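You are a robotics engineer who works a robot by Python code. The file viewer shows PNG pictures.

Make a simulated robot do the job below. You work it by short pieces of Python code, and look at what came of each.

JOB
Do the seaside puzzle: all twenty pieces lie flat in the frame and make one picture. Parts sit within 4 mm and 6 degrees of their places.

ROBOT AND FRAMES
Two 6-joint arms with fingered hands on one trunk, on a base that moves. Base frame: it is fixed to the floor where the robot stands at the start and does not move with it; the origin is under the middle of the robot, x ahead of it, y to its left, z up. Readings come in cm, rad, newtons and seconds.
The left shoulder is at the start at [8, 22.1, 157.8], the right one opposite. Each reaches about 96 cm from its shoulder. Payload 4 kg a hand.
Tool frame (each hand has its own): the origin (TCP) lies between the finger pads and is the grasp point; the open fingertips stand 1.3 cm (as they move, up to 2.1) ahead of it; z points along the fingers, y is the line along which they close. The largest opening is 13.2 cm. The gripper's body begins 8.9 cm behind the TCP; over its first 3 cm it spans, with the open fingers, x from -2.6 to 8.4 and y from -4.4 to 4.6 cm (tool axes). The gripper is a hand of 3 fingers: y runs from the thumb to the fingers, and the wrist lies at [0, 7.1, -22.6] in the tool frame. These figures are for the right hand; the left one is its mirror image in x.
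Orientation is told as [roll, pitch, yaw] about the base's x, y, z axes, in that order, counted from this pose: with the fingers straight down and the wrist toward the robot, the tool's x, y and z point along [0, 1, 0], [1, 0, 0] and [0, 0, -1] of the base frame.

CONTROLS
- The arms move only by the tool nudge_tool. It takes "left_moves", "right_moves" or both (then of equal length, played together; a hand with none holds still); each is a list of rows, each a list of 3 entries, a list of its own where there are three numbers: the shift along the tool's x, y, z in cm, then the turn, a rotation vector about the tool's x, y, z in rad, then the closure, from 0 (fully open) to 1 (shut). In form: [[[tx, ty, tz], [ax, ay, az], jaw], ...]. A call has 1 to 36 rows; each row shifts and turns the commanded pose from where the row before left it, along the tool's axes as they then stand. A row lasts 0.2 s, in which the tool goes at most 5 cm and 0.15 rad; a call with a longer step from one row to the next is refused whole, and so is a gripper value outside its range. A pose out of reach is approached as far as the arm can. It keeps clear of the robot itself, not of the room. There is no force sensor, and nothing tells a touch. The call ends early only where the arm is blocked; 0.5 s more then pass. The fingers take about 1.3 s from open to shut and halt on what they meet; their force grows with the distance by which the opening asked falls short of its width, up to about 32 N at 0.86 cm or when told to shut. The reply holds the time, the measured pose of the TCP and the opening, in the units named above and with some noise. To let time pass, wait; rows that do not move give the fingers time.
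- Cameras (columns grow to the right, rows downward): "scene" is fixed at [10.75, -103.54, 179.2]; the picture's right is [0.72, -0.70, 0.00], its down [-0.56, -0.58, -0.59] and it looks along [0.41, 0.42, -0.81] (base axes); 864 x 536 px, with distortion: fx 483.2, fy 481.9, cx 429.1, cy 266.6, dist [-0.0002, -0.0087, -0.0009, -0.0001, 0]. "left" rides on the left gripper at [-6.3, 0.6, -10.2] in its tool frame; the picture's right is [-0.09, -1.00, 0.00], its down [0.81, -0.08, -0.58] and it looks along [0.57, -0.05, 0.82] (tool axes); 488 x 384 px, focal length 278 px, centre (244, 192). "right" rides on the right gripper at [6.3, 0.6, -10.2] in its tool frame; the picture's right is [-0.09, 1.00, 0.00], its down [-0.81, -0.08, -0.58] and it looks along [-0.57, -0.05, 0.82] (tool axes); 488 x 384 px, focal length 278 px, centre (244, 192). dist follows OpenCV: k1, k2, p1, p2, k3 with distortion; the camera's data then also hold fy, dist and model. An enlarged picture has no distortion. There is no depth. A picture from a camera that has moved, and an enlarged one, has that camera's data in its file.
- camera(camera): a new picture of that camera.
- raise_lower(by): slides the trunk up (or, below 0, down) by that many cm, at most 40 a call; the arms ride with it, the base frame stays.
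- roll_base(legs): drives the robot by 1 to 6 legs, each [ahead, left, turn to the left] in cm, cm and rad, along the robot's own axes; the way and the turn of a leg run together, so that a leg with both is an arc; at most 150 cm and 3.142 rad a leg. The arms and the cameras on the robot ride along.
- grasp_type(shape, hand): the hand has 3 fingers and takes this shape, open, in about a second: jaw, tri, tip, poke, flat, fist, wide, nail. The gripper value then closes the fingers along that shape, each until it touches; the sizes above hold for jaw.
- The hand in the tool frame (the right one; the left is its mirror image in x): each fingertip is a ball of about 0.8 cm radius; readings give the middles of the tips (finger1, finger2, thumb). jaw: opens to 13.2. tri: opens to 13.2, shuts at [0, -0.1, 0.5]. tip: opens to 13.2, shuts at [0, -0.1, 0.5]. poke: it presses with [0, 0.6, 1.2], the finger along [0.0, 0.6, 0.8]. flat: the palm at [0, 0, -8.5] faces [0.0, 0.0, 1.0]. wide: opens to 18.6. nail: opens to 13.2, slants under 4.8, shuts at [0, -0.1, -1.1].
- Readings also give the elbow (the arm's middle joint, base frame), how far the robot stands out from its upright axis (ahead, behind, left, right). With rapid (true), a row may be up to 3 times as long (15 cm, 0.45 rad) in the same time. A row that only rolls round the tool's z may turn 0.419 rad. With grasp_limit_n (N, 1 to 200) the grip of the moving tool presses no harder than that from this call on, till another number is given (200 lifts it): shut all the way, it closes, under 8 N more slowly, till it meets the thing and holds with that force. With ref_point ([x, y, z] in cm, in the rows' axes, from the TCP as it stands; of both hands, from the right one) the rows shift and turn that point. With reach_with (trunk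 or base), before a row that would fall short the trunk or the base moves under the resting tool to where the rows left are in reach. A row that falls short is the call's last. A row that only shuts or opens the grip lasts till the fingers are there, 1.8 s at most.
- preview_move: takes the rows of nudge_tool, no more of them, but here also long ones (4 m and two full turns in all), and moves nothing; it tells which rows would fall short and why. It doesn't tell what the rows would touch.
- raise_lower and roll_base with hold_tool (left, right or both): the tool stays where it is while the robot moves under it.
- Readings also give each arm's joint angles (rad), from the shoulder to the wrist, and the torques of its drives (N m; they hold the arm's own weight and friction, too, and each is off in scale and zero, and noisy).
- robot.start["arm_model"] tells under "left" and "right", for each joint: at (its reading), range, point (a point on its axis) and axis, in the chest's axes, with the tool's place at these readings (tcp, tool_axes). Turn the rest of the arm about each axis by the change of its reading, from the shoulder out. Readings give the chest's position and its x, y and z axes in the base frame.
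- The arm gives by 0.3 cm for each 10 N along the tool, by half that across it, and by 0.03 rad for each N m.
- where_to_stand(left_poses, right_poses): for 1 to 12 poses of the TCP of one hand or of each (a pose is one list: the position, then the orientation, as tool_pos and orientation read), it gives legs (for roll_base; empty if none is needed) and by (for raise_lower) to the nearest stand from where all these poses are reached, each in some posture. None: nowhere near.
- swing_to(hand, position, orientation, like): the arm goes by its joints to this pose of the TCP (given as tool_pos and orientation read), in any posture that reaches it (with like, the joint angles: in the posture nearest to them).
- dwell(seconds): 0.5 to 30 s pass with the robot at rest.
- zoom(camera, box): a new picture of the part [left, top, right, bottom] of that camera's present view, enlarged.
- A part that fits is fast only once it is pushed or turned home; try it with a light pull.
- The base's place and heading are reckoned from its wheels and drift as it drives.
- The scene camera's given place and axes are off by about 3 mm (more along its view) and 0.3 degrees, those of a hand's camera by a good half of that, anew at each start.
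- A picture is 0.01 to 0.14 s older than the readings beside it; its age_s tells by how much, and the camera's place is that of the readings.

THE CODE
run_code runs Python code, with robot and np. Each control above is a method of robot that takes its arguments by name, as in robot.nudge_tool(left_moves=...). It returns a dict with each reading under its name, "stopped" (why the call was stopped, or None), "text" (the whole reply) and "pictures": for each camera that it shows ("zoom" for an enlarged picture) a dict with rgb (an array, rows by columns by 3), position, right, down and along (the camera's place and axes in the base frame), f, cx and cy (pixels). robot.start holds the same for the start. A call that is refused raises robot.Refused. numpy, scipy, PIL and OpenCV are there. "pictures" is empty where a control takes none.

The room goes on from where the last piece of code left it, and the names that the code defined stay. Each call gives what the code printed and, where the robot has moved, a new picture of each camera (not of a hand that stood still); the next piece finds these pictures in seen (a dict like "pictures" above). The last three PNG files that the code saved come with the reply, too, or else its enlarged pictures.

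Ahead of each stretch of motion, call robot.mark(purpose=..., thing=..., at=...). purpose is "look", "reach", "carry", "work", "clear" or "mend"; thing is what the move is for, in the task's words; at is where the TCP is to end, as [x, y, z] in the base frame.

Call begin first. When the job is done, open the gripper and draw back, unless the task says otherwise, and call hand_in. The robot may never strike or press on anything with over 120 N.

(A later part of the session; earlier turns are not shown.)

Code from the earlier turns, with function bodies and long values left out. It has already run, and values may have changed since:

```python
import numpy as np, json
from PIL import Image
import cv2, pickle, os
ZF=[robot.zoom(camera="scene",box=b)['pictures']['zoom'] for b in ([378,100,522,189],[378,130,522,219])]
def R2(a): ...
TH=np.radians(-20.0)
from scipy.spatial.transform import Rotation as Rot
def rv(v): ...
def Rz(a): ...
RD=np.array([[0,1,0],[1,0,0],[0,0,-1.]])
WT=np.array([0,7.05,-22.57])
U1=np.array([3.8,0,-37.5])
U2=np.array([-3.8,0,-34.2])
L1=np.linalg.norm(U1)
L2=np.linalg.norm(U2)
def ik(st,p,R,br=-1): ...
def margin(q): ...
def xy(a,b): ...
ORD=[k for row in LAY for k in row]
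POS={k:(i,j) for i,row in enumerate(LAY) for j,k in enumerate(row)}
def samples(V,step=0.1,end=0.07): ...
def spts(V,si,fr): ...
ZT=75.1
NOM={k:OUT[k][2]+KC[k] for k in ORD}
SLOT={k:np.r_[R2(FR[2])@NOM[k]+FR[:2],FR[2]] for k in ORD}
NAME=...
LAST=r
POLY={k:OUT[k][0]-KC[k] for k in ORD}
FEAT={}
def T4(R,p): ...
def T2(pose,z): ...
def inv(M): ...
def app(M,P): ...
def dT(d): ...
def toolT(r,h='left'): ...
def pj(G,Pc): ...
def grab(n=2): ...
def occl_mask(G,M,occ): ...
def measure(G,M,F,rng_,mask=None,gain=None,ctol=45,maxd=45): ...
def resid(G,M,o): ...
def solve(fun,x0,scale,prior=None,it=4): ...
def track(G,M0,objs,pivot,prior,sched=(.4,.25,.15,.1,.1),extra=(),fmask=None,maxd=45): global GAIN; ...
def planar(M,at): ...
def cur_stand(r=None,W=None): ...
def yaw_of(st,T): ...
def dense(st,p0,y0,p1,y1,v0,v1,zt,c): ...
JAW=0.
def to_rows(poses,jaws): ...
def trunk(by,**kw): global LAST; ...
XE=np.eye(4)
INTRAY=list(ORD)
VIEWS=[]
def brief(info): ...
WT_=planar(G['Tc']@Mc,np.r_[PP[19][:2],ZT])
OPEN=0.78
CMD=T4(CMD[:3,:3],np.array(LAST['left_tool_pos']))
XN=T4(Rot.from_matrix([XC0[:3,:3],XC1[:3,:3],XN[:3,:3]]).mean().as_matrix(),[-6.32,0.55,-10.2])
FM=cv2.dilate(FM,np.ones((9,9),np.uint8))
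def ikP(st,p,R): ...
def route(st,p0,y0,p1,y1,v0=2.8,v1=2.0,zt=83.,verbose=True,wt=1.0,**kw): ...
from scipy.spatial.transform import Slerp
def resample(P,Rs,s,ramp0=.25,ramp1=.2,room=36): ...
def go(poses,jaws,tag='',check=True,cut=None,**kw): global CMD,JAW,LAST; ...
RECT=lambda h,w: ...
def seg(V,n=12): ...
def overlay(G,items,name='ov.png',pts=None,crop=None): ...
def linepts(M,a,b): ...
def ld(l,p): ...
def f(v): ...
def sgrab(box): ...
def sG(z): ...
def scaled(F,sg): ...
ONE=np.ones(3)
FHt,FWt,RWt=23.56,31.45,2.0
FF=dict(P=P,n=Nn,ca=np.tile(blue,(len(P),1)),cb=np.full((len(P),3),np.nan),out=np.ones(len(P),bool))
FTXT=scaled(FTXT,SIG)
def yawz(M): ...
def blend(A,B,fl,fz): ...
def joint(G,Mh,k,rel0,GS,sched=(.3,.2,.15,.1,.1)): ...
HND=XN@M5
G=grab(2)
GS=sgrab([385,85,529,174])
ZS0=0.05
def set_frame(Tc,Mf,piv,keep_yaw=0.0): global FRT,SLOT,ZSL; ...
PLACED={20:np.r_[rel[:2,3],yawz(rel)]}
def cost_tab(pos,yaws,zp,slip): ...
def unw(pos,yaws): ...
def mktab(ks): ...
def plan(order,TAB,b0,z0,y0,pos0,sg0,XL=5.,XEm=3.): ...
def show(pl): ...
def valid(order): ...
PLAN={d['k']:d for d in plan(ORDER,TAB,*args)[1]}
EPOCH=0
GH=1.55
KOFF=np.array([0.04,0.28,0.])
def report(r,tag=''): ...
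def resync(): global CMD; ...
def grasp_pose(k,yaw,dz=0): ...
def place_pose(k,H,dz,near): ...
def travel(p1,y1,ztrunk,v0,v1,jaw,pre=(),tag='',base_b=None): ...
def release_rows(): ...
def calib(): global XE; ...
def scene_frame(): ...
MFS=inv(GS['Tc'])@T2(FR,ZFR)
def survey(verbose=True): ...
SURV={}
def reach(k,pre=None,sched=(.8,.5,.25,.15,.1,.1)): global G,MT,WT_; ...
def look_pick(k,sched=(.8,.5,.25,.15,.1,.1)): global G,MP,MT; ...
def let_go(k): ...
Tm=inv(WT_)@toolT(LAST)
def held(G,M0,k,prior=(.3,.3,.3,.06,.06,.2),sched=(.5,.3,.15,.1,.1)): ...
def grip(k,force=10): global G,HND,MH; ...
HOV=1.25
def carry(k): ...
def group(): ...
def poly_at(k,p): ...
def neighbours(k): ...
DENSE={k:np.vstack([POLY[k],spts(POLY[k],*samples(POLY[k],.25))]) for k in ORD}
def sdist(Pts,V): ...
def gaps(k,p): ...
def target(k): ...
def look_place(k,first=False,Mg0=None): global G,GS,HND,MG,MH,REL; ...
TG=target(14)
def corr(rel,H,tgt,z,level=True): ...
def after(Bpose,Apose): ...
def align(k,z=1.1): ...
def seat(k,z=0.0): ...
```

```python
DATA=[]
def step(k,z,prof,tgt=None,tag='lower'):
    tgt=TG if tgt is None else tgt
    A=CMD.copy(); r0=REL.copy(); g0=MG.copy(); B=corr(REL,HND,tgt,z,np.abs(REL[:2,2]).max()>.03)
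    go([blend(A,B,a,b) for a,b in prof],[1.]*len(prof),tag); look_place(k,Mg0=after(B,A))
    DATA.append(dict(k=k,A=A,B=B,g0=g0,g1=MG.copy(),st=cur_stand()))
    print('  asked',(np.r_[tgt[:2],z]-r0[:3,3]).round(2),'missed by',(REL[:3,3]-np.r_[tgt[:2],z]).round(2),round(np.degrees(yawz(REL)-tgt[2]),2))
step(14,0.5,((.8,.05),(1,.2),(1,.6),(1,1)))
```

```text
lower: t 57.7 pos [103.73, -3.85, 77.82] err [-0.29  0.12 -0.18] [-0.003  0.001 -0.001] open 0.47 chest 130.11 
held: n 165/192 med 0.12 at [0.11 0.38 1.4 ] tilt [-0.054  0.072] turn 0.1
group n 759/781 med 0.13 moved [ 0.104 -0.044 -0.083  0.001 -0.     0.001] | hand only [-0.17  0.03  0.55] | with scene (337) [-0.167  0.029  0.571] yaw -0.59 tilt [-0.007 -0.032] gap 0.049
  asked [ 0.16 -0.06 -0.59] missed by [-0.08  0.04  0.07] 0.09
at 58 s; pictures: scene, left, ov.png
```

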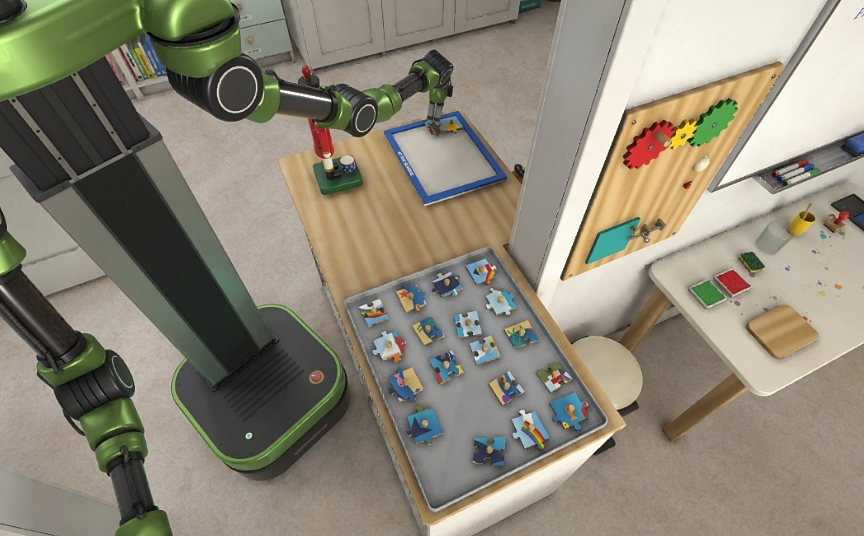

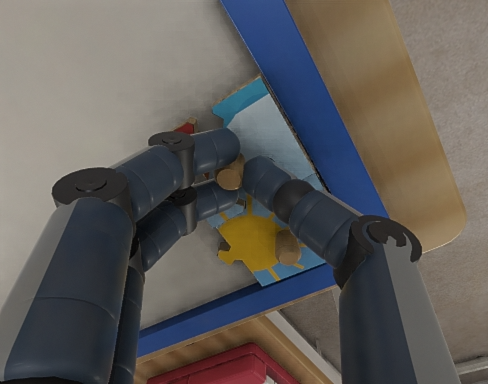

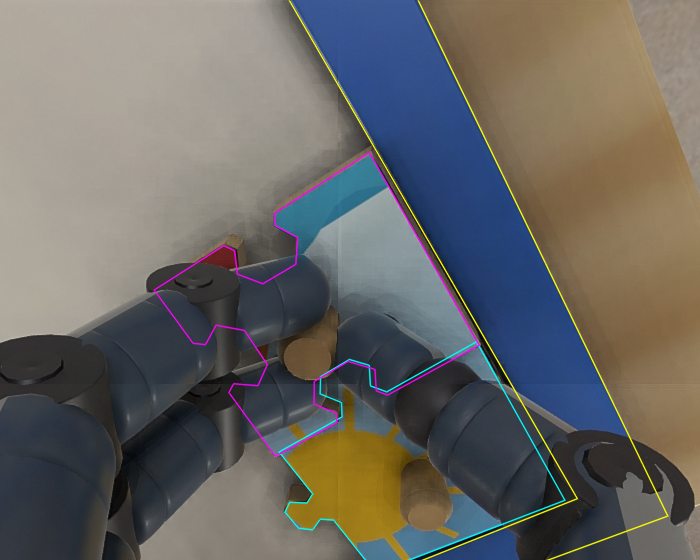

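```python
za=robot.zoom(camera='left',box=[190,55,350,181])['pictures']['zoom']; zb_=robot.zoom(camera='left',box=[195,135,315,229])['pictures']['zoom']
Image.fromarray(np.hstack([cv2.resize(z['rgb'],None,fx=1.5,fy=1.5,interpolation=cv2.INTER_CUBIC) for z in (za,zb_)])).save('a.png')
Image.fromarray(cv2.resize(GS['rgb'][190:370,320:600],None,fx=3.5,fy=3.5,interpolation=cv2.INTER_CUBIC)).save('z.png'); print(LAST['left_fingertips'])
```

```text
[[-1.1, 1.04, 0.42], [1.1, 0.76, 0.38], [-0.02, -0.89, 0.32]]
at 58 s; pictures: a.png, z.png
```

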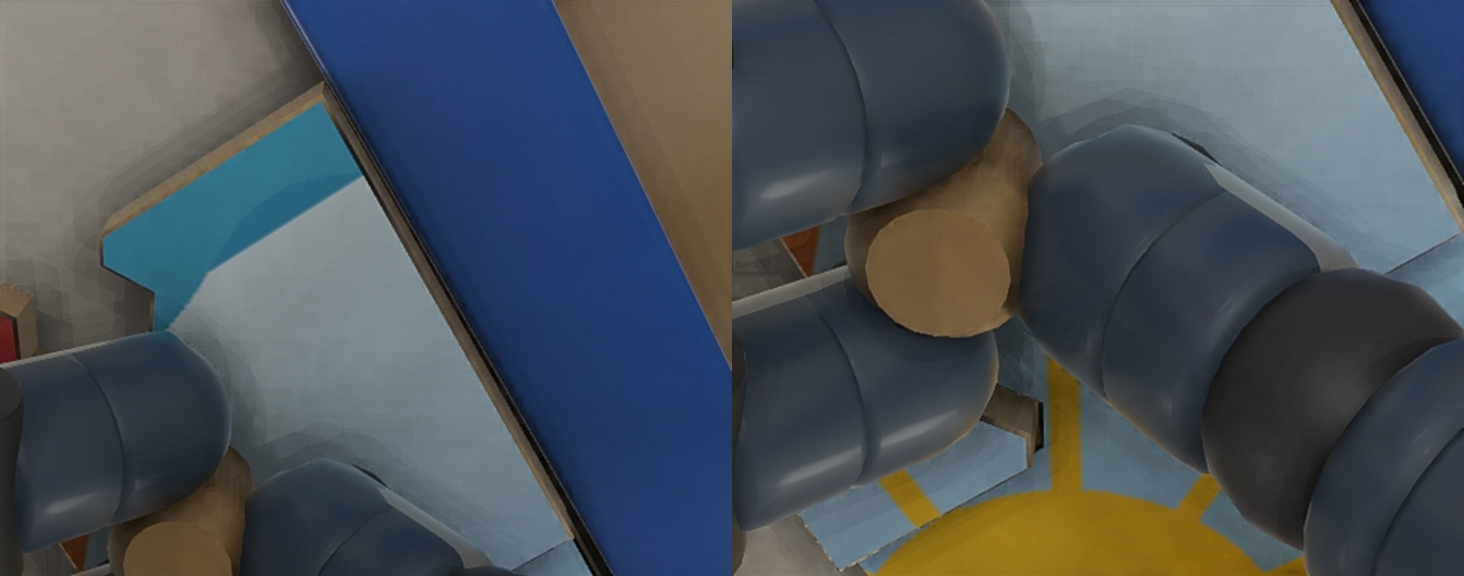

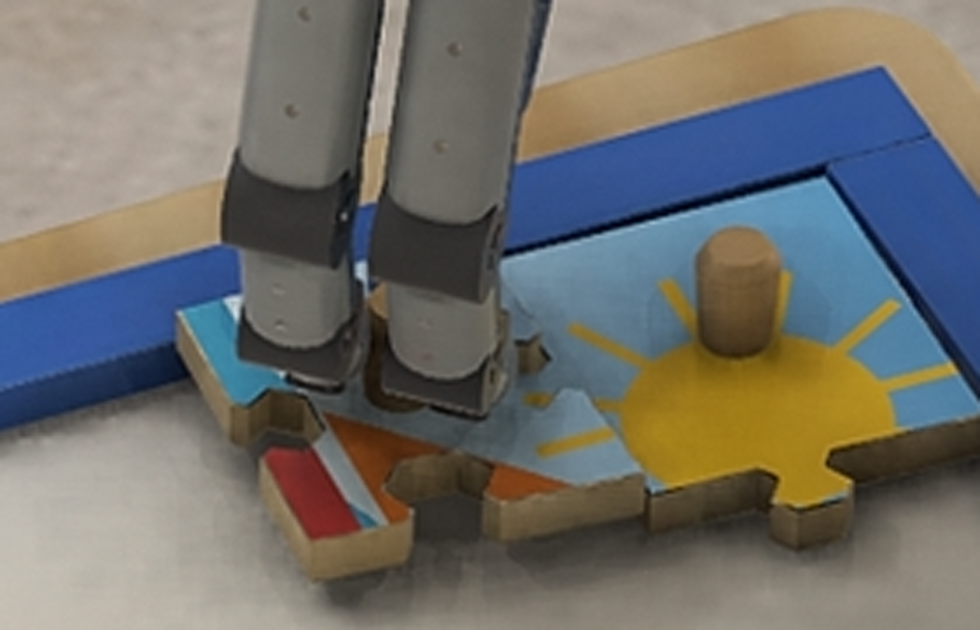

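```python
TG=np.r_[NOM[14]+[-0.02,0],-0.003]
def step(k,z,prof,tgt=None,tag='lower',level=.03):
    tgt=TG if tgt is None else tgt
    A=CMD.copy(); r0=REL.copy(); g0=MG.copy(); B=corr(REL,HND,tgt,z,np.abs(REL[:2,2]).max()>level)
    go([blend(A,B,a,b) for a,b in prof],[1.]*len(prof),tag); look_place(k,Mg0=after(B,A))
    DATA.append(dict(k=k,A=A,B=B,g0=g0,g1=MG.copy(),st=cur_stand()))
    print('  asked',(np.r_[tgt[:2],z]-r0[:3,3]).round(2),'missed by',(REL[:3,3]-np.r_[tgt[:2],z]).round(2),round(np.degrees(yawz(REL)-tgt[2]),2))
step(14,0.02,((.5,.4),(.9,.8),(1,1)),level=1)
```

```text
lower: t 58.5 pos [103.85, -3.94, 77.42] err [-0.3   0.1  -0.03] [ 0.001  0.003 -0.001] open 0.47 chest 130.11 
held: n 166/190 med 0.10 at [0.12 0.41 1.37] tilt [-0.07   0.061] turn 0.2
group n 718/804 med 0.12 moved [ 0.08   0.066  0.009 -0.001  0.006 -0.001] | hand only [-0.1  -0.1   0.04] | with scene (326) [-0.085 -0.09   0.057] yaw 0.14 tilt [-0.003 -0.002] gap 0.053
  asked [ 0.15 -0.03 -0.55] missed by [-0.06 -0.09  0.04] 0.31
at 59 s; pictures: scene, left, ov.png
```

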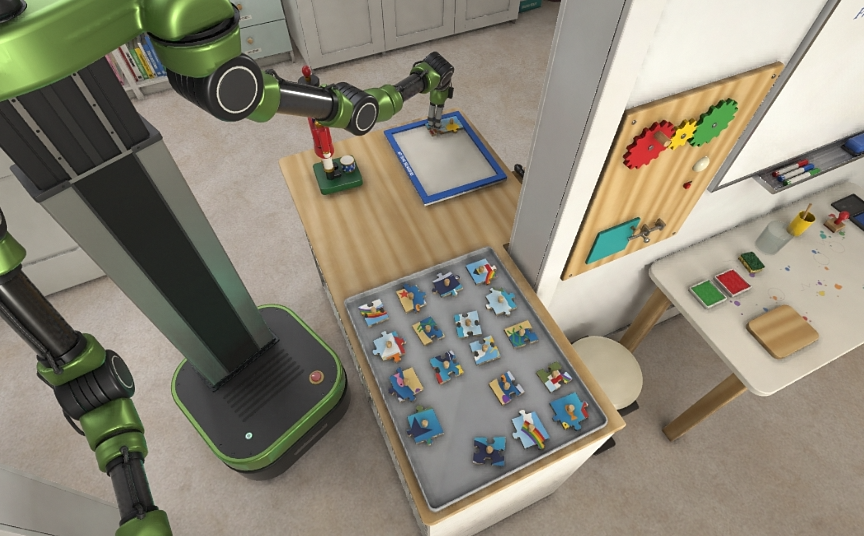

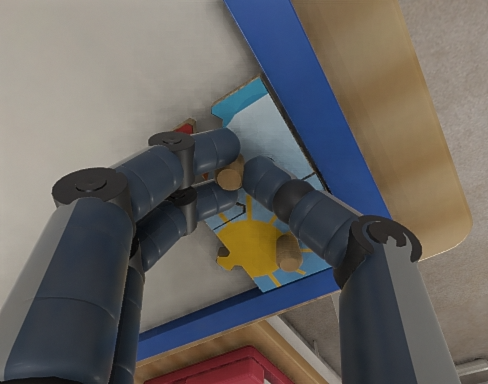

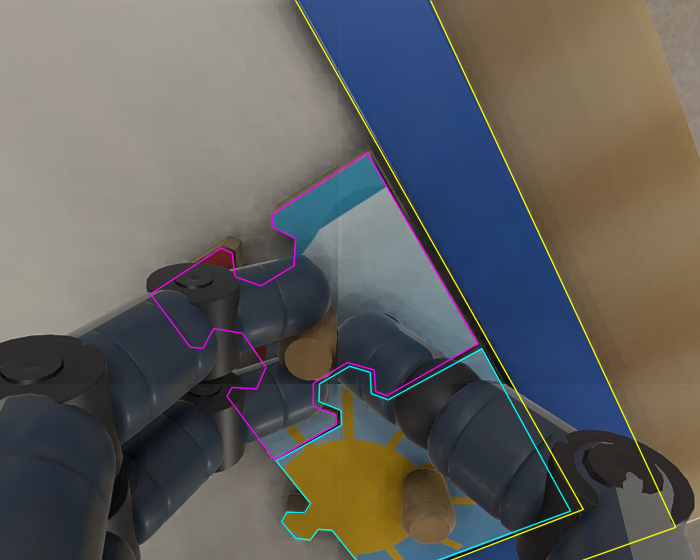

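```python
def resample(P,Rs,s,ramp0=.25,ramp1=.2,room=36,Rres=None):
    if Rres is not None:
        l0=np.r_[0,np.cumsum(np.linalg.norm(np.diff(P,axis=0),axis=1))]; f=1-np.clip((l0-2)/12,0,1); w=Rot.from_matrix(Rres).as_rotvec(); Rs=Rot.from_rotvec(f[:,None]*w).as_matrix()@Rs
    Rr=Rot.from_matrix(Rs); dl=np.maximum(np.linalg.norm(np.diff(P,axis=0),axis=1)/4.85,(Rr[:-1].inv()*Rr[1:]).magnitude()/.146)+1e-9
    l=np.r_[0,np.cumsum(dl)]
    for n in range(1,200):
        i=np.arange(n); f=np.minimum(1,np.minimum(ramp0+.3*i,ramp1+.3*(n-1-i)))
        if n>room: f=np.minimum(f,.45+.4*np.maximum(np.abs(i-(n//2-.5))-.5,0))
        if f.sum()>=l[-1]: break
    L=np.cumsum(f)/f.sum()*l[-1]; L[-1]=l[-1]
    return np.stack([np.interp(L,l,P[:,a]) for a in range(3)],1),Slerp(l,Rr)(L).as_matrix(),np.interp(L,l,s)
def travel(p1,y1,ztrunk,v0,v1,jaw,pre=(),prej=(),tag='',Rend=None):
    dz=ztrunk-cur_stand()[3]; dz=0 if abs(dz)<1.5 else dz; pre=list(pre); prej=list(prej)
    st=cur_stand(); start=inv(WT_)@(pre[-1] if pre else CMD); p0=start[:3,3].copy(); y0=yaw_of(st,start)
    if dz>0: st[3]+=dz; p0[2]+=dz; v0=max(v0-dz,0)
    pe=p1+[0,0,-min(dz,0)]; v1=max(v1+min(dz,0),0); room=36-(len(pre) if dz<=0 else 0)
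    Pr,Rr,sr,inf=route(st,p0,y0,pe,y1,v0,v1,room=room,Rres=start[:3,:3]@(Rz(y0)@RD).T)
    if not inf['ok']: raise RuntimeError('no good route')
    poses=[WT_@T4(R,p) for p,R in zip(Pr,Rr)]
    if dz>0:
        if pre: go(pre,prej,'let go')
        trunk(dz); pre=[]; prej=[]
    go(pre+poses,prej+[jaw]*len(poses),tag,cut=len(pre)+len(poses)//2 if len(poses)>room else None)
    if dz<0: trunk(dz)
def update_map(k):
    global WT_,FRT,SLOT,ZSL
    W=calib(); WT_=planar(W['T',EPOCH],np.r_[xy(72,-52),ZT]) if ('T',EPOCH) in W else WT_
    if ('F',EPOCH) in W: set_frame(np.eye(4)@inv(XE),W['F',EPOCH],NOM[k]) if False else set_frame_W(W['F',EPOCH],NOM[k])
    resync()
def set_frame_W(Wf,piv):
    global FRT,SLOT,ZSL
    Wf=inv(WT_)@Wf; p=app(Wf,np.r_[piv,0]); y=yawz(Wf); FRT=np.r_[p[:2]-R2(y)@piv,y]; ZSL=p[2]
    SLOT={k:np.r_[R2(FRT[2])@NOM[k]+FRT[:2],FRT[2]] for k in ORD}
def release_rows(k,want=None):
    up=T4(np.eye(3),[0,0,1.]); d=np.zeros(2) if want is None else np.clip(want[:2]-REL[:2,3],-.12,.12)
    d=R2(FRT[2]+yawz(WT_))@d; mv=lambda z:T4(np.eye(3),[d[0],d[1],z])@CMD
    return [mv(.16),mv(.24),mv(.34),mv(.6)],[1.,OPEN,OPEN,OPEN]
def reach(k,pre=(),prej=(),sched=(.8,.5,.25,.15,.1,.1)):
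    d=PLAN[k]; p1=grasp_pose(k,d['py'],2.5)
    robot.mark(purpose="reach",thing=NAME[k],at=app(WT_,p1-[0,0,2.5]).round(1).tolist())
    travel(p1,d['py'],d['pz'],2.0,1.0,OPEN,pre,prej,'hover')
    look_pick(k,sched)
def let_go(k,want=None):
    global G
    PLACED[k]=np.r_[REL[:2,3],yawz(REL)]; pre,prej=release_rows(k,want)
    robot.mark(purpose="clear",thing=NAME[k],at=pre[-1][:3,3].round(1).tolist())
    go(pre,prej,'let go')
VIEWS.append(dict(Tc=G['Tc'],M=MG,g='F',e=EPOCH,w=1))
update_map(8); GH=1.48
let_go(14,np.r_[NOM[14],0]); reach(8); Gs=survey(); PLACED.update(SURV)
```

```text
mount [ 0.135  0.003  0.034  0.001  0.    -0.   ] rms 0.46
let go: t 60.4 pos [104.08, -3.87, 78.01] err [-0.01  0.03  0.1 ] [ 0.001  0.003 -0.001] open 2.98 chest 130.11 
route {'n': 21, 'mg': 0.11, 'cl': [3.1, 5.1, 8.8], 'tilt': 0.0, 'D': 68.4, 'low': 0.0, 'zmax': 82.8, 'len': 88, 'd': 82, 'cost': np.float64(24.7), 'ok': True}
hover: t 65.8 pos [59.81, -72.82, 79.34] err [ 0.27 -0.2  -0.06] [0.001 0.001 0.003] open 2.97 chest 130.14 
tray {'x': [-0.2566, 0.0196, 0.0146, -0.0007, 0.0013, 0.0005], 'sd': [0.0031, 0.0039, 0.0066, 0.0005, 0.0005, 0.0003], 'n': 2501, 'found': 2761, 'tried': 4921, 'med': 0.12}
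piece [-0.01   0.003  0.003  0.    -0.    -0.002] 414 knob in tool [0.18 0.41 4.  ]
survey 20:(+0.06,+0.03,-0.6|0.79) 14:(+0.05,+0.10,-0.2|0.85)
at 66 s; pictures: scene, left, ov.png
```

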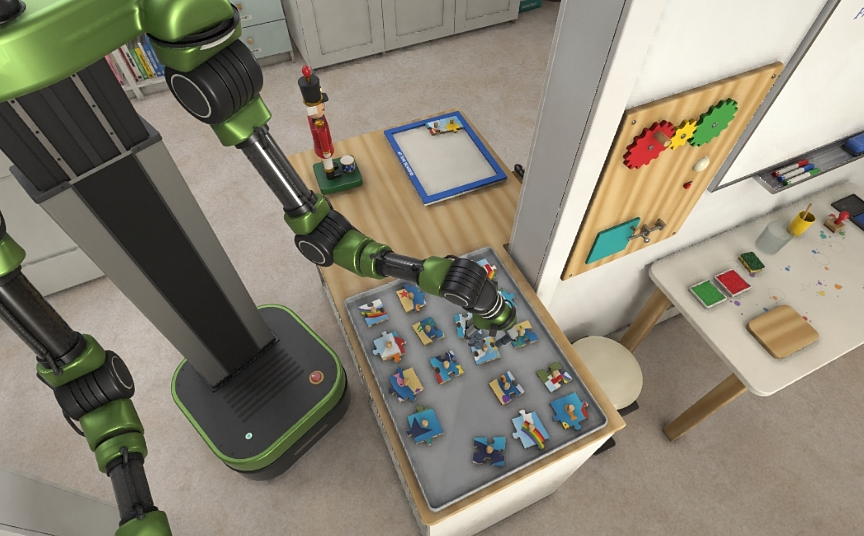

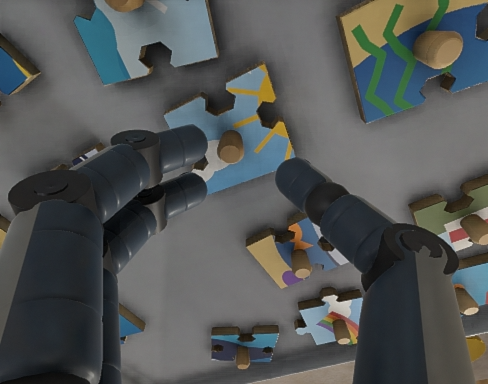

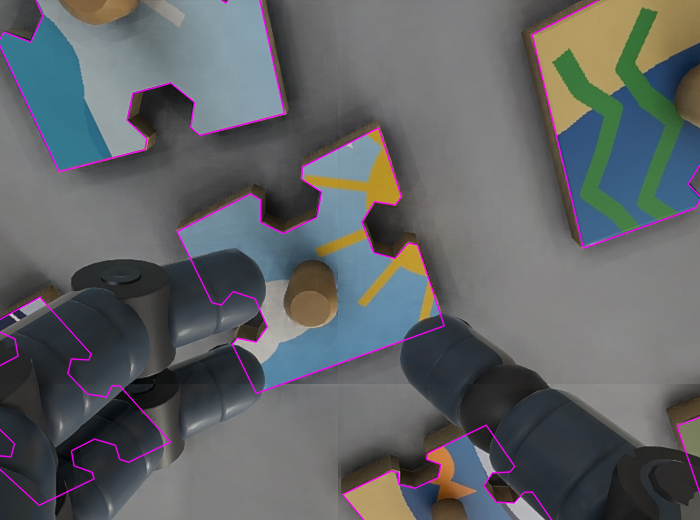

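```python
def frame_check(Gs):
    x=np.zeros(3)
    for rg in (.25,.12,.1):
        obs=[(G_,measure(G_,MFS@T2(x,0),F,rg,None,ONE,maxd=300,ctol=30)) for G_ in Gs for F in (FF,FTXT)]; obs=[(a,o) for a,o in obs if o is not None]
        x,sd,r=solve(lambda x:(np.concatenate([resid(a,MFS@T2(x,0),o) for a,o in obs]),np.concatenate([o['w'] for a,o in obs])),x,.4,[.3,.3,.05])
    return x,np.median(np.abs(r)),len(r)
print('start',frame_check([sG(z) for z in ZF])); print('now',frame_check(Gs))
overlay(Gs[0],[(MFS@T2(p,ZS0),POLY[j],(255,0,255)) for j,p in PLACED.items()]+[(MFS,RECT(FHt,FWt),(255,255,0))],name='z.png',crop=(220,0,560,190))
Image.open('z.png').resize((1190,665),Image.LANCZOS).save('z.png')
```

```text
start (array([ 0.01008357, -0.00166357, -0.00024379]), np.float64(0.14460025422617995), 4480)
now (array([ 0.00552941, -0.00799057, -0.0001352 ]), np.float64(0.1554150019381355), 5011)
at 66 s; pictures: z.png
```

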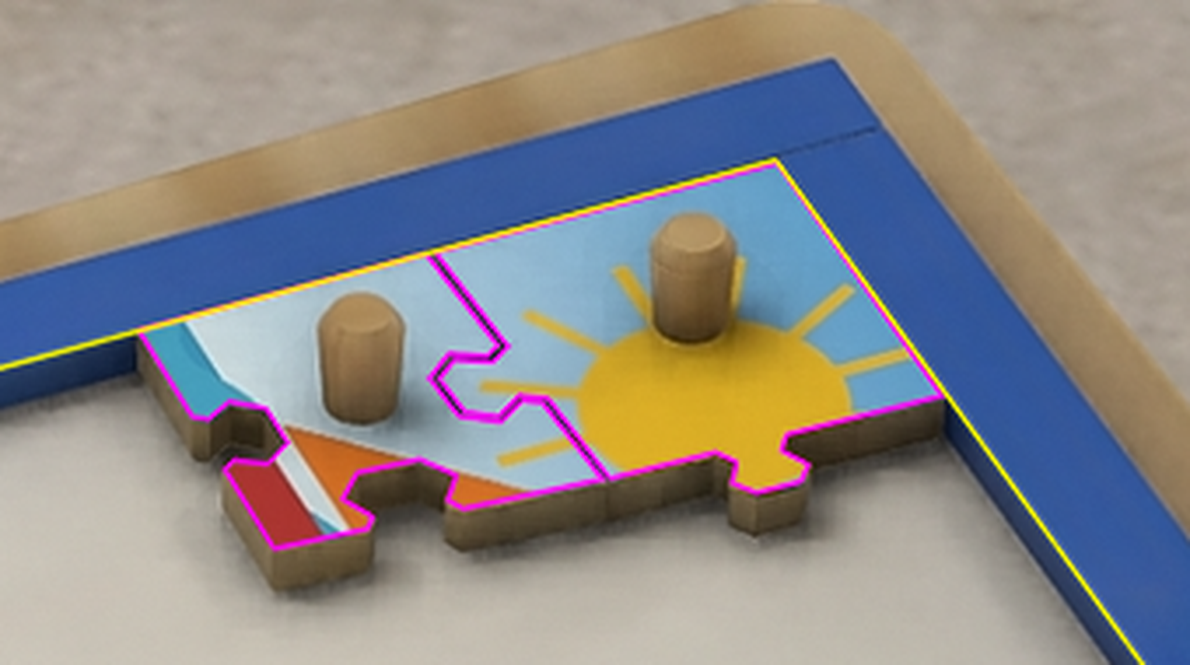

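```python
KN=np.array([0.05,0.30,1.45])     # where the knob's foot ends up, by the uncorrected camera
def koff(): 
    global KOFF; KOFF=app(XN@XE@inv(XN),KN)*[1,1,0]
koff(); print(KOFF)
def grip(k,force=10):
    global G,MH,HND
    d=(XN@XE@MP)[:3,3]-KOFF-[0,0,GH]; assert np.abs(d[:2]).max()<.7
    poses=[CMD@T4(np.eye(3),d*[a,a,f]) for a,f in ((.8,.3),(1,.72),(1,1))]; poses.append(poses[-1])
    go(poses,[OPEN]*3+[1.0],'grip',grasp_limit_n=force); print('tips',LAST['left_fingertips'])
    G=grab(2); MH,info=held(G,inv(XN@XE)@T4(np.eye(3),-d)@XN@XE@MP,k); HND=XN@XE@MH
    INTRAY.remove(k)
    assert info['n']>.6*info['tried'] and np.abs(HND[:2,3]-KOFF[:2]).max()<.3 and np.abs(HND[:2,2]).max()<.09
def hover(k):
    global TG
    carry(k); look_place(k,True); TG=target(k); VIEWS.append(dict(Tc=G['Tc'],M=MG,g='F',e=EPOCH,w=1))
grip(8); hover(8)
```

```text
[0.04491386 0.16365092 0.        ]
grip: t 68.3 pos [59.44, -72.43, 76.87] err [ 0.16  0.09 -0.01] [0.001 0.001 0.003] open 0.32 chest 130.14 
tips [[-1.18, 0.97, 0.51], [1.26, 1.08, 0.47], [0.0, -0.86, 0.31]]
held: n 235/254 med 0.07 at [0.04 0.29 1.36] tilt [0.014 0.034] turn 2.9
route {'n': 20, 'mg': 0.23, 'cl': [7.2, 5.0, 9.0], 'tilt': 0.01, 'D': 68.4, 'low': 0.0, 'zmax': 84.5, 'len': 82, 'd': 77, 'cost': np.float64(23.5), 'ok': True}
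Traceback (most recent call last):
  File "code51", line 24, in travel
    go(pre+poses,prej+[jaw]*len(poses),tag,cut=len(pre)+len(poses)//2 if len(poses)>room else None)
    ~~^^^^^^^^^^^^^^^^^^^^^^^^^^^^^^^^^^^^^^^^^^^^^^^^^^^^^^^^^^^^^^^^^^^^^^^^^^^^^^^^^^^^^^^^^^^^^
  File "code37", line 16, in go
    rows=to_rows(poses[a:b],jaws[a:b])
  File "code28", line 61, in to_rows
    return rows_from(CMD[:3,3],CMD[:3,:3],[(T[:3,3],T[:3,:3],j) for T,j in zip(poses,jaws)])
  File "code20", line 9, in rows_from
    rows.append([(R.T@(pn-p)).tolist(),Rot.from_matrix(R.T@Rn).as_rotvec().tolist(),float(j)]); p,R=pn,Rn
                                                                                    ~~~~~^^^
ValueError: could not convert string to float: 'c'
at 68 s; pictures: scene, left, 217_zoom.png, 218_zoom.png, 219_zoom.png
```

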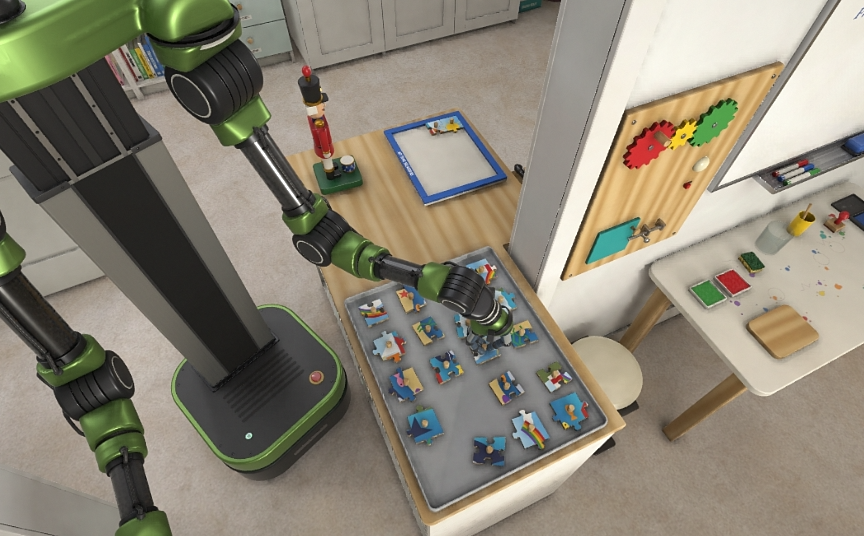

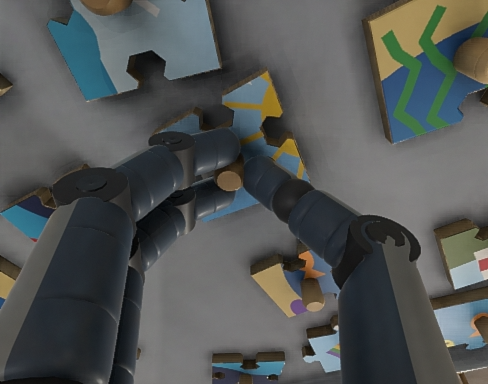

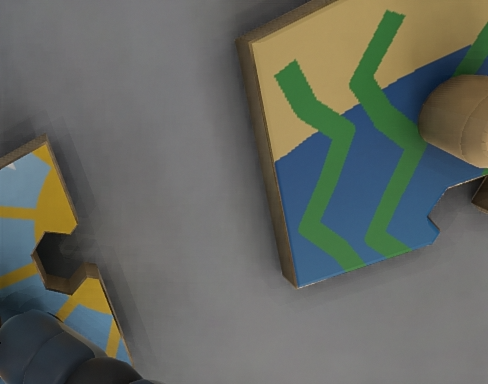

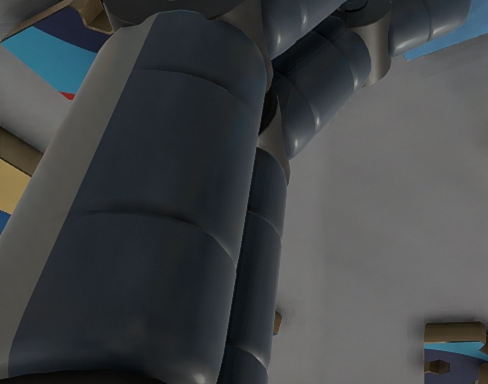

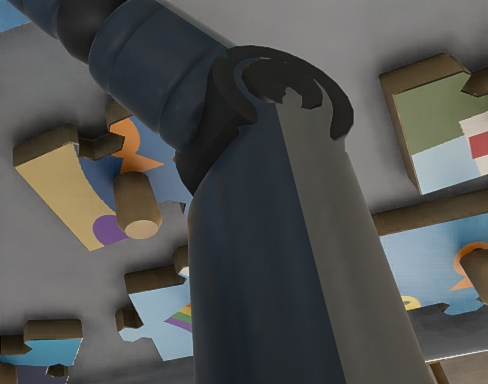

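```python
def carry(k):
    d=PLAN[k]; p1,y1=place_pose(k,HND,HOV,d['sy'])
    robot.mark(purpose="carry",thing=NAME[k],at=app(WT_,p1-[0,0,HOV]).round(1).tolist())
    travel(p1,y1,d['sz'],2.8,1.8,1.0,tag='carry')
hover(8)
```

```text
route {'n': 20, 'mg': 0.23, 'cl': [7.2, 5.0, 9.0], 'tilt': 0.01, 'D': 68.4, 'low': 0.0, 'zmax': 84.5, 'len': 82, 'd': 77, 'cost': np.float64(23.5), 'ok': True}
carry: t 73.4 pos [107.52, -11.68, 84.47] err [0.16 0.12 0.04] [0.004 0.003 0.001] open 0.33 chest 130.0 
trunk: t 74.7 pos [107.48, -11.79, 78.57] err [ 0.12  0.01 -0.06] [0.004 0.003 0.001] open 0.33 chest 124.24 
held: n 241/250 med 0.08 at [0.06 0.28 1.35] tilt [0.009 0.05 ] turn 0.3
group n 733/913 med 0.13 moved [-0.042  0.07  -0.144  0.003  0.003 -0.002] | hand only [ 0.13 -0.03  1.38] | with scene (277) [ 0.14  -0.03   1.366] yaw 0.61 tilt [-0.021 -0.059] gap -0.037
target [-0.  0.] -0.1 deg, least gap 0.107 (nominal 0.103)
at 75 s; pictures: scene, right, left, ov.png
```

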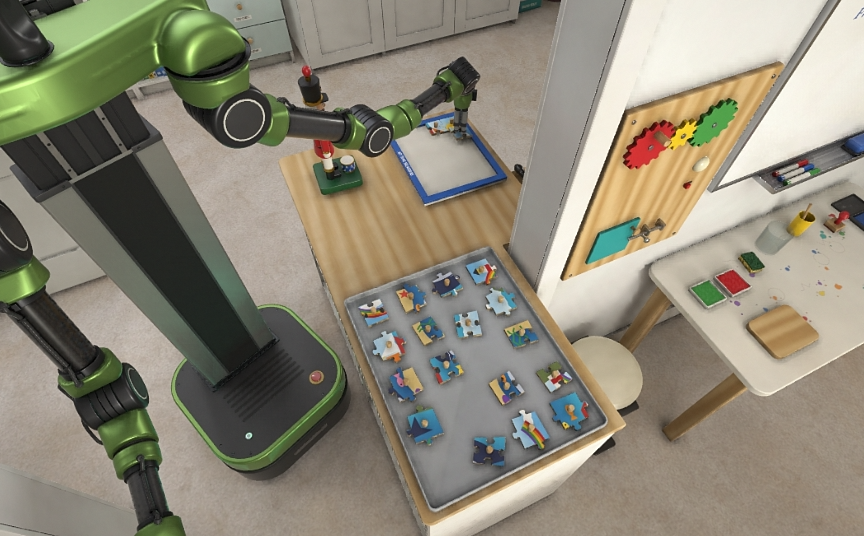

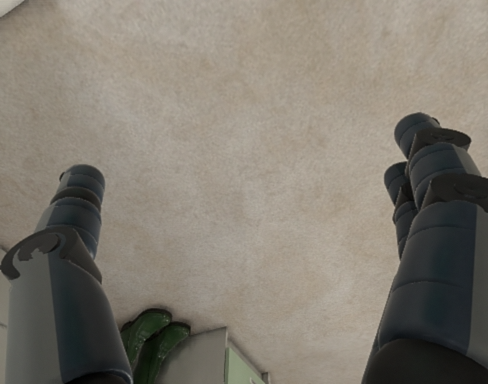

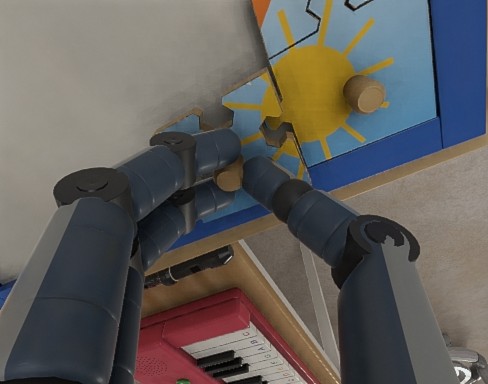

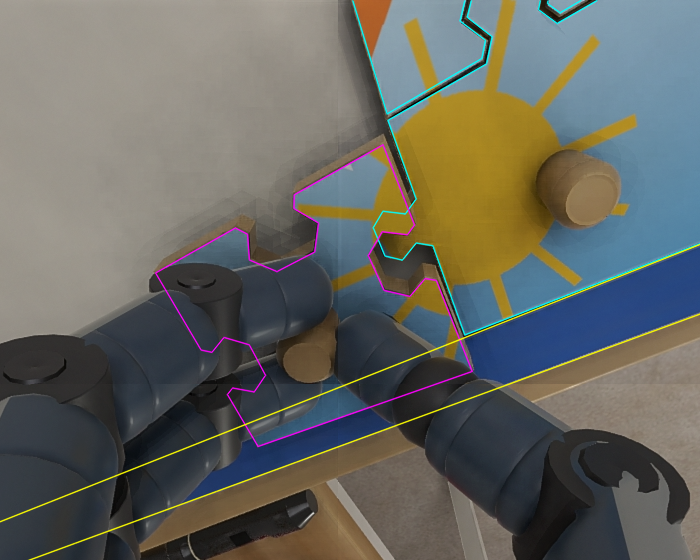

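```python
HIST=[]
def go(poses,jaws,tag='',check=True,cut=None,**kw):
    global CMD,LAST,JAW
    n=len(poses); cut=cut or n//2; parts=[(0,n)] if n<=36 else [(0,cut),(cut,n)]
    for a,b in parts:
        rows=to_rows(poses[a:b],jaws[a:b])
        if check:
            pv=robot.preview_move(left_moves=rows)['text']
            if not pv.startswith('every row is in reach'): raise RuntimeError(pv)
        st=cur_stand(); qs=[ik(st,(inv(WT_)@T)[:3,3],(inv(WT_)@T)[:3,:3]) for T in [CMD]+list(poses[a:b])]
        r=robot.nudge_tool(left_moves=rows,**kw); LAST=r; CMD=poses[b-1].copy(); JAW=jaws[b-1]; report(r,tag)
        HIST.append(dict(qs=qs,st=st,q=r['left_joint angles'],tag=tag))
        if r['stopped']: print(r['text']); raise RuntimeError('stopped')
    return r
THK=0.8
def foot(rel): return np.r_[(rel[:3,3]-.55*THK*rel[:3,2])[:2],yawz(rel)]
def step(k,z,prof,tgt=None,tag='lower',level=.035,boost=1.0):
    tgt=TG if tgt is None else tgt; lev=np.abs(REL[:2,2]).max()>level
    t2=tgt.copy()
    if not lev: t2[:2]+=REL[:2,3]-foot(REL)[:2]
    t2[:2]+=(boost-1)*np.clip(t2[:2]-REL[:2,3],-.1,.1)
    A=CMD.copy(); r0=REL.copy(); g0=MG.copy(); B=corr(REL,HND,t2,z,lev)
    go([blend(A,B,a,b) for a,b in prof],[1.]*len(prof),tag); look_place(k,Mg0=after(B,A))
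    DATA.append(dict(k=k,A=A,B=B,g0=g0,g1=MG.copy(),st=cur_stand(),h=len(HIST)-1))
    print('  asked',(np.r_[t2[:2],z]-r0[:3,3]).round(2),'level' if lev else '','missed by',(REL[:3,3]-np.r_[t2[:2],z]).round(2),round(np.degrees(yawz(REL)-tgt[2]),2),'foot gap',gaps(k,foot(REL)).min().round(3))
def off(): 
    f=foot(REL); return np.linalg.norm(f[:2]-TG[:2])+3*abs(f[2]-TG[2])
def low_edge(k): return (POLY[k]@REL[2,:2]).min()
def enter(k):
    if off()>.13 or np.abs(REL[:2,2]).max()>.04:
        step(k,1.02,((.5,.35),(.9,.8),(1,1)))
        if off()>.2: step(k,max(REL[2,3]-.08,.88-low_edge(k)),((.6,.5),(1,1)),level=.06,boost=1.3)
    assert off()<.22
    step(k,0.42,((.85,.04),(1,.2),(1,.65),(1,1)),level=.07,boost=1.3)
    ok=REL[2,3]<.6 and np.abs(REL[:2,2]).max()<.06
    print('entered' if ok else 'NOT ENTERED'); return ok
enter(8)
```

```text
lower: t 75.6 pos [107.46, -11.71, 78.35] err [ 0.17 -0.05  0.09] [ 0.004 -0.     0.006] open 0.33 chest 124.24 
held: n 242/251 med 0.07 at [0.06 0.28 1.36] tilt [0.011 0.059] turn 0.0
group n 762/927 med 0.12 moved [ 0.032  0.023  0.01   0.001  0.002 -0.001] | hand only [-0.04 -0.02  1.01] | with scene (293) [-0.039 -0.015  1.005] yaw 0.01 tilt [-0.003 -0.005] gap 0.061
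  asked [-0.14  0.03 -0.35] level missed by [-0.04 -0.02 -0.01] 0.1 foot gap 0.063
lower: t 76.9 pos [107.42, -11.44, 77.68] err [0.08 0.22 0.  ] [ 0.004 -0.     0.008] open 0.33 chest 124.24 
held: n 226/252 med 0.06 at [0.06 0.28 1.35] tilt [0.012 0.059] turn -0.0
group n 747/903 med 0.13 moved [ 0.035 -0.037  0.028  0.     0.001 -0.002] | hand only [-0.03  0.05  0.4 ] | with scene (300) [-0.02   0.044  0.39 ] yaw 0.09 tilt [-0.004 -0.004] gap 0.085
  asked [ 0.05  0.02 -0.59]  missed by [-0.03  0.04 -0.03] 0.18 foot gap 0.085
entered
at 77 s; pictures: scene, left, ov.png
```

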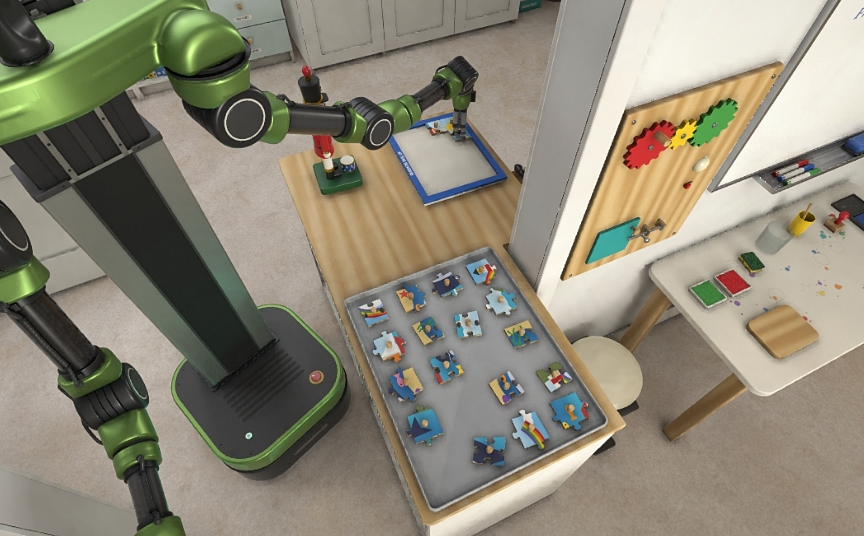

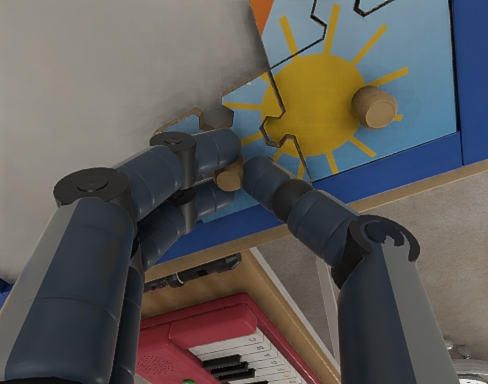

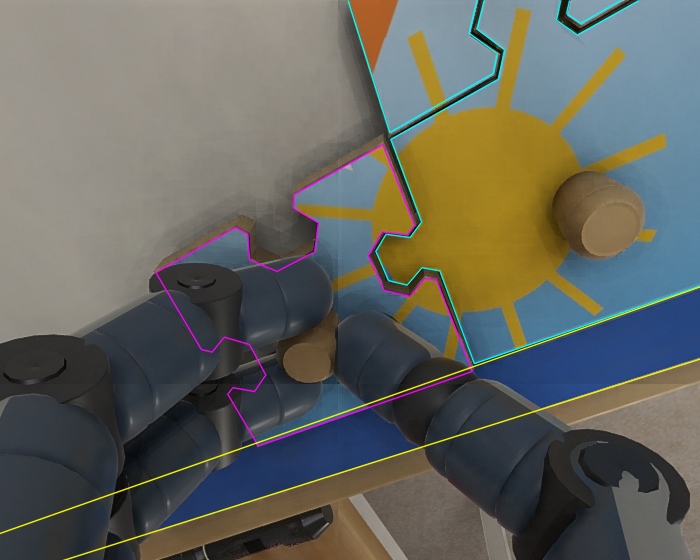

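```python
def resample(P,Rs,s,ramp0=.25,ramp1=.2,room=36,Rres=None,Rend=None):
    l0=np.r_[0,np.cumsum(np.linalg.norm(np.diff(P,axis=0),axis=1))]
    if Rres is not None: Rs=Rot.from_rotvec((1-np.clip((l0-2)/12,0,1))[:,None]*Rot.from_matrix(Rres).as_rotvec()).as_matrix()@Rs
    if Rend is not None: Rs=Rot.from_rotvec((1-np.clip((l0[-1]-l0-2)/15,0,1))[:,None]*Rot.from_matrix(Rend).as_rotvec()).as_matrix()@Rs
    Rr=Rot.from_matrix(Rs); dl=np.maximum(np.linalg.norm(np.diff(P,axis=0),axis=1)/4.85,(Rr[:-1].inv()*Rr[1:]).magnitude()/.146)+1e-9
    l=np.r_[0,np.cumsum(dl)]
    for n in range(1,200):
        i=np.arange(n); f=np.minimum(1,np.minimum(ramp0+.3*i,ramp1+.3*(n-1-i)))
        if n>room: f=np.minimum(f,.45+.4*np.maximum(np.abs(i-(n//2-.5))-.5,0))
        if f.sum()>=l[-1]: break
    L=np.cumsum(f)/f.sum()*l[-1]; L[-1]=l[-1]
    return np.stack([np.interp(L,l,P[:,a]) for a in range(3)],1),Slerp(l,Rr)(L).as_matrix(),np.interp(L,l,s)
def travel(p1,y1,ztrunk,v0,v1,jaw,tag='',Rend=None,dry=False):
    dz=ztrunk-cur_stand()[3]; dz=0 if abs(dz)<1.5 else dz
    st=cur_stand(); start=inv(WT_)@CMD; p0=start[:3,3].copy(); y0=yaw_of(st,start)
    if dz>0: st[3]+=dz; p0[2]+=dz; v0=max(v0-dz,0)
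    pe=p1+[0,0,-min(dz,0)]; v1=max(v1+min(dz,0),0)
    Pr,Rr,sr,inf=route(st,p0,y0,pe,y1,v0,v1,Rres=start[:3,:3]@(Rz(y0)@RD).T,Rend=Rend)
    qs=[ik(st,p,R) for p,R in zip(Pr,Rr)]; mg=min(margin(q) for q in qs)
    if dry: print('dry',mg,qs[-1].round(2)); return inf['ok'] and mg>.01
    if not inf['ok'] or mg<.01: raise RuntimeError(f'no good route {mg}')
    if dz>0: trunk(dz)
    go([WT_@T4(R,p) for p,R in zip(Pr,Rr)],[jaw]*len(Pr),tag)
    if dz<0: trunk(dz)
HOV=1.3
def carry(k,dry=False,lev=1.0):
    d=PLAN[k]; n=HND[:3,2].copy(); n2=n.copy(); n2[1]+=.5*(np.clip(.055-n[1],0,.04)); n2/=np.linalg.norm(n2)
    Hp=T4(rv(np.cross(n,n2))@HND[:3,:3],HND[:3,3])
    _,y1=place_pose(k,Hp,HOV,d['sy']); R0_=Rz(y1)@RD; Re=Rz(SLOT[k][2])@Hp[:3,:3].T@R0_.T; Re=rv(Rot.from_matrix(Re).as_rotvec()*lev)
    p1=np.r_[SLOT[k][:2],ZSL+HOV]-Re@R0_@Hp[:3,3]
    if not dry: robot.mark(purpose="carry",thing=NAME[k],at=app(WT_,p1-[0,0,HOV]).round(1).tolist())
    return travel(p1,y1,d['sz'],2.8,1.8,1.0,'carry',Re,dry)
def reach(k,sched=(.8,.5,.25,.15,.1,.1),dry=False):
    d=PLAN[k]; p1=grasp_pose(k,d['py'],2.5)
    if dry: return travel(p1,d['py'],d['pz'],2.0,1.0,OPEN,'hover',dry=True)
    robot.mark(purpose="reach",thing=NAME[k],at=app(WT_,p1-[0,0,2.5]).round(1).tolist())
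    travel(p1,d['py'],d['pz'],2.0,1.0,OPEN,'hover'); look_pick(k,sched)
def let_go(k):
    global G
    f=foot(REL); PLACED[k]=f.copy(); d=R2(FRT[2]+yawz(WT_))@np.clip(TG[:2]-f[:2],-.06,.06); dz=min(ZS0+.1-.5*low_edge(k)-REL[2,3],0)
    mv=lambda a,z:T4(np.eye(3),[a*d[0],a*d[1],z])@CMD; poses=[mv(.7,.7*dz),mv(1,dz),mv(1,dz),mv(1,dz+.3)]
    robot.mark(purpose="clear",thing=NAME[k],at=poses[-1][:3,3].round(1).tolist())
    go(poses,[1.,1.,OPEN,OPEN],'let go')
def finish(k,nxt):
    global Gs
    VIEWS.append(dict(Tc=G['Tc'],M=MG,g='F',e=EPOCH,w=.7)); update_map(nxt if nxt else k); koff()
    let_go(k)
    if nxt: reach(nxt); Gs=survey(); PLACED.update(SURV); SURV.clear()
SURV.clear(); finish(8,17)
```

```text
mount [ 0.156 -0.023  0.019  0.002  0.001 -0.001] rms 0.62
let go: t 78.8 pos [107.31, -11.51, 77.75] err [-0.14  0.14 -0.01] [ 0.004 -0.     0.006] open 2.94 chest 124.24 
route {'n': 22, 'mg': 0.09, 'cl': [7.1, 17.7, 2.8], 'tilt': 0.26, 'D': 68.5, 'low': -0.0, 'zmax': 84.7, 'len': 87, 'd': 79, 'cost': np.float64(37.2), 'ok': True}
hover: t 84.3 pos [42.81, -57.14, 79.37] err [-0.03 -0.07 -0.02] [0.003 0.002 0.001] open 2.92 chest 124.41 
tray {'x': [0.1071, -0.1622, 0.002, 0.0012, -0.0019, 0.0], 'sd': [0.0038, 0.0054, 0.009, 0.0014, 0.0018, 0.0006], 'n': 1364, 'found': 1469, 'tried': 2370, 'med': 0.091}
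piece [ 0.     0.002 -0.    -0.    -0.     0.   ] 617 knob in tool [ 0.01 -0.15  3.98]
survey 20:(+0.05,+0.06,-0.6|0.78) 14:(+0.04,+0.09,-0.3|0.85) 8:(-0.02,+0.06,-0.4|0.82)
at 84 s; pictures: scene, left, ov.png
```

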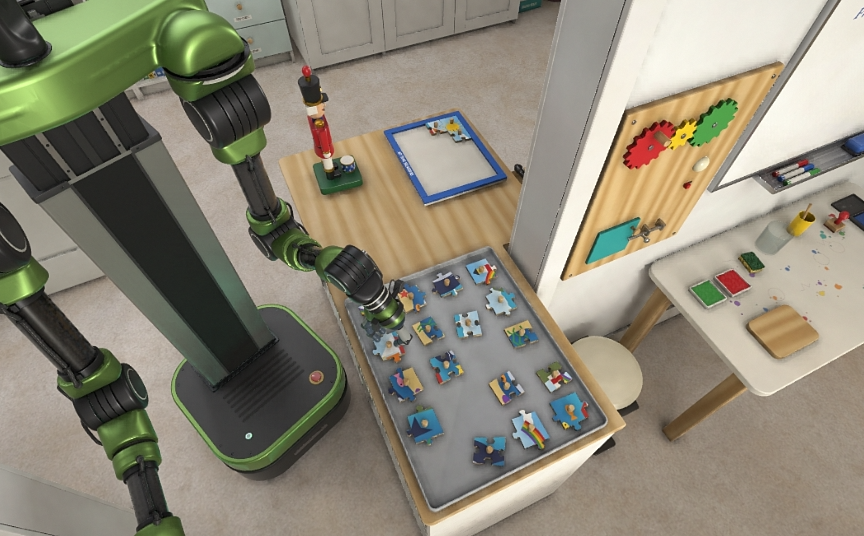

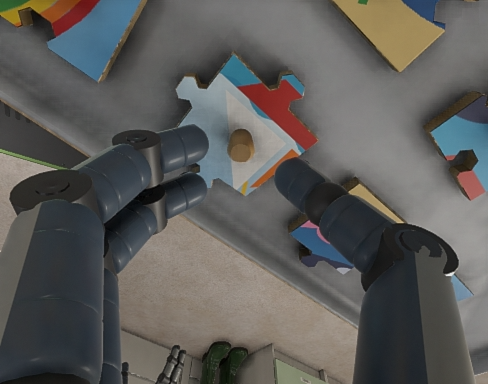

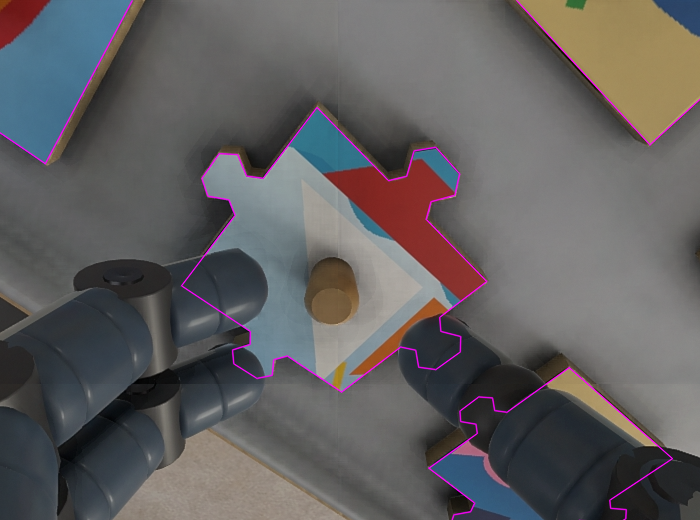

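```python
def precheck(k):
    global CMD,HND
    c=CMD.copy(); H=XN@XE@MP; d=H[:3,3]-KOFF-[0,0,GH]; ok=True
    try:
        CMD=c@T4(np.eye(3),d); HND=T4(np.eye(3),-d)@H; ok=carry(k,dry=True)
    finally: CMD=c
    assert ok
precheck(17); grip(17); hover(17)
```

```text
route {'n': 27, 'mg': 0.09, 'cl': [7.6, 17.0, 3.1], 'tilt': 0.34, 'D': 70.2, 'low': -0.1, 'zmax': 85.0, 'len': 88, 'd': 76, 'cost': np.float64(46.8), 'ok': True}
dry 0.09290580899797796 [ 1.54  0.9   0.    0.71 -0.66 -1.76 -1.39]
grip: t 86.8 pos [42.95, -57.35, 76.91] err [ 0.01 -0.02  0.02] [0.003 0.002 0.001] open 0.47 chest 124.41 
tips [[-1.17, 0.95, 0.36], [1.29, 0.87, 0.48], [-0.05, -0.88, 0.39]]
held: n 426/469 med 0.09 at [0.02 0.23 1.3 ] tilt [0.006 0.012] turn 1.3
route {'n': 27, 'mg': 0.09, 'cl': [7.5, 17.1, 3.1], 'tilt': 0.33, 'D': 70.0, 'low': -0.1, 'zmax': 85.0, 'len': 88, 'd': 76, 'cost': np.float64(46.7), 'ok': True}
carry: t 93.4 pos [101.8, -9.69, 78.81] err [ 0.17 -0.02  0.21] [ 0.001  0.    -0.003] open 0.45 chest 124.39 
held: n 412/457 med 0.12 at [0.03 0.27 1.28] tilt [0.012 0.032] turn 0.0
group n 1047/1191 med 0.12 moved [-0.045  0.032  0.     0.001  0.002  0.003] | hand only [ 0.2  -0.12  1.56] | with scene (394) [ 0.224 -0.107  1.506] yaw -0.16 tilt [-0.007 -0.003] gap -0.170
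target [-0.01  0.05] -0.2 deg, least gap 0.091 (nominal 0.056)
at 93 s; pictures: scene, left, ov.png
```

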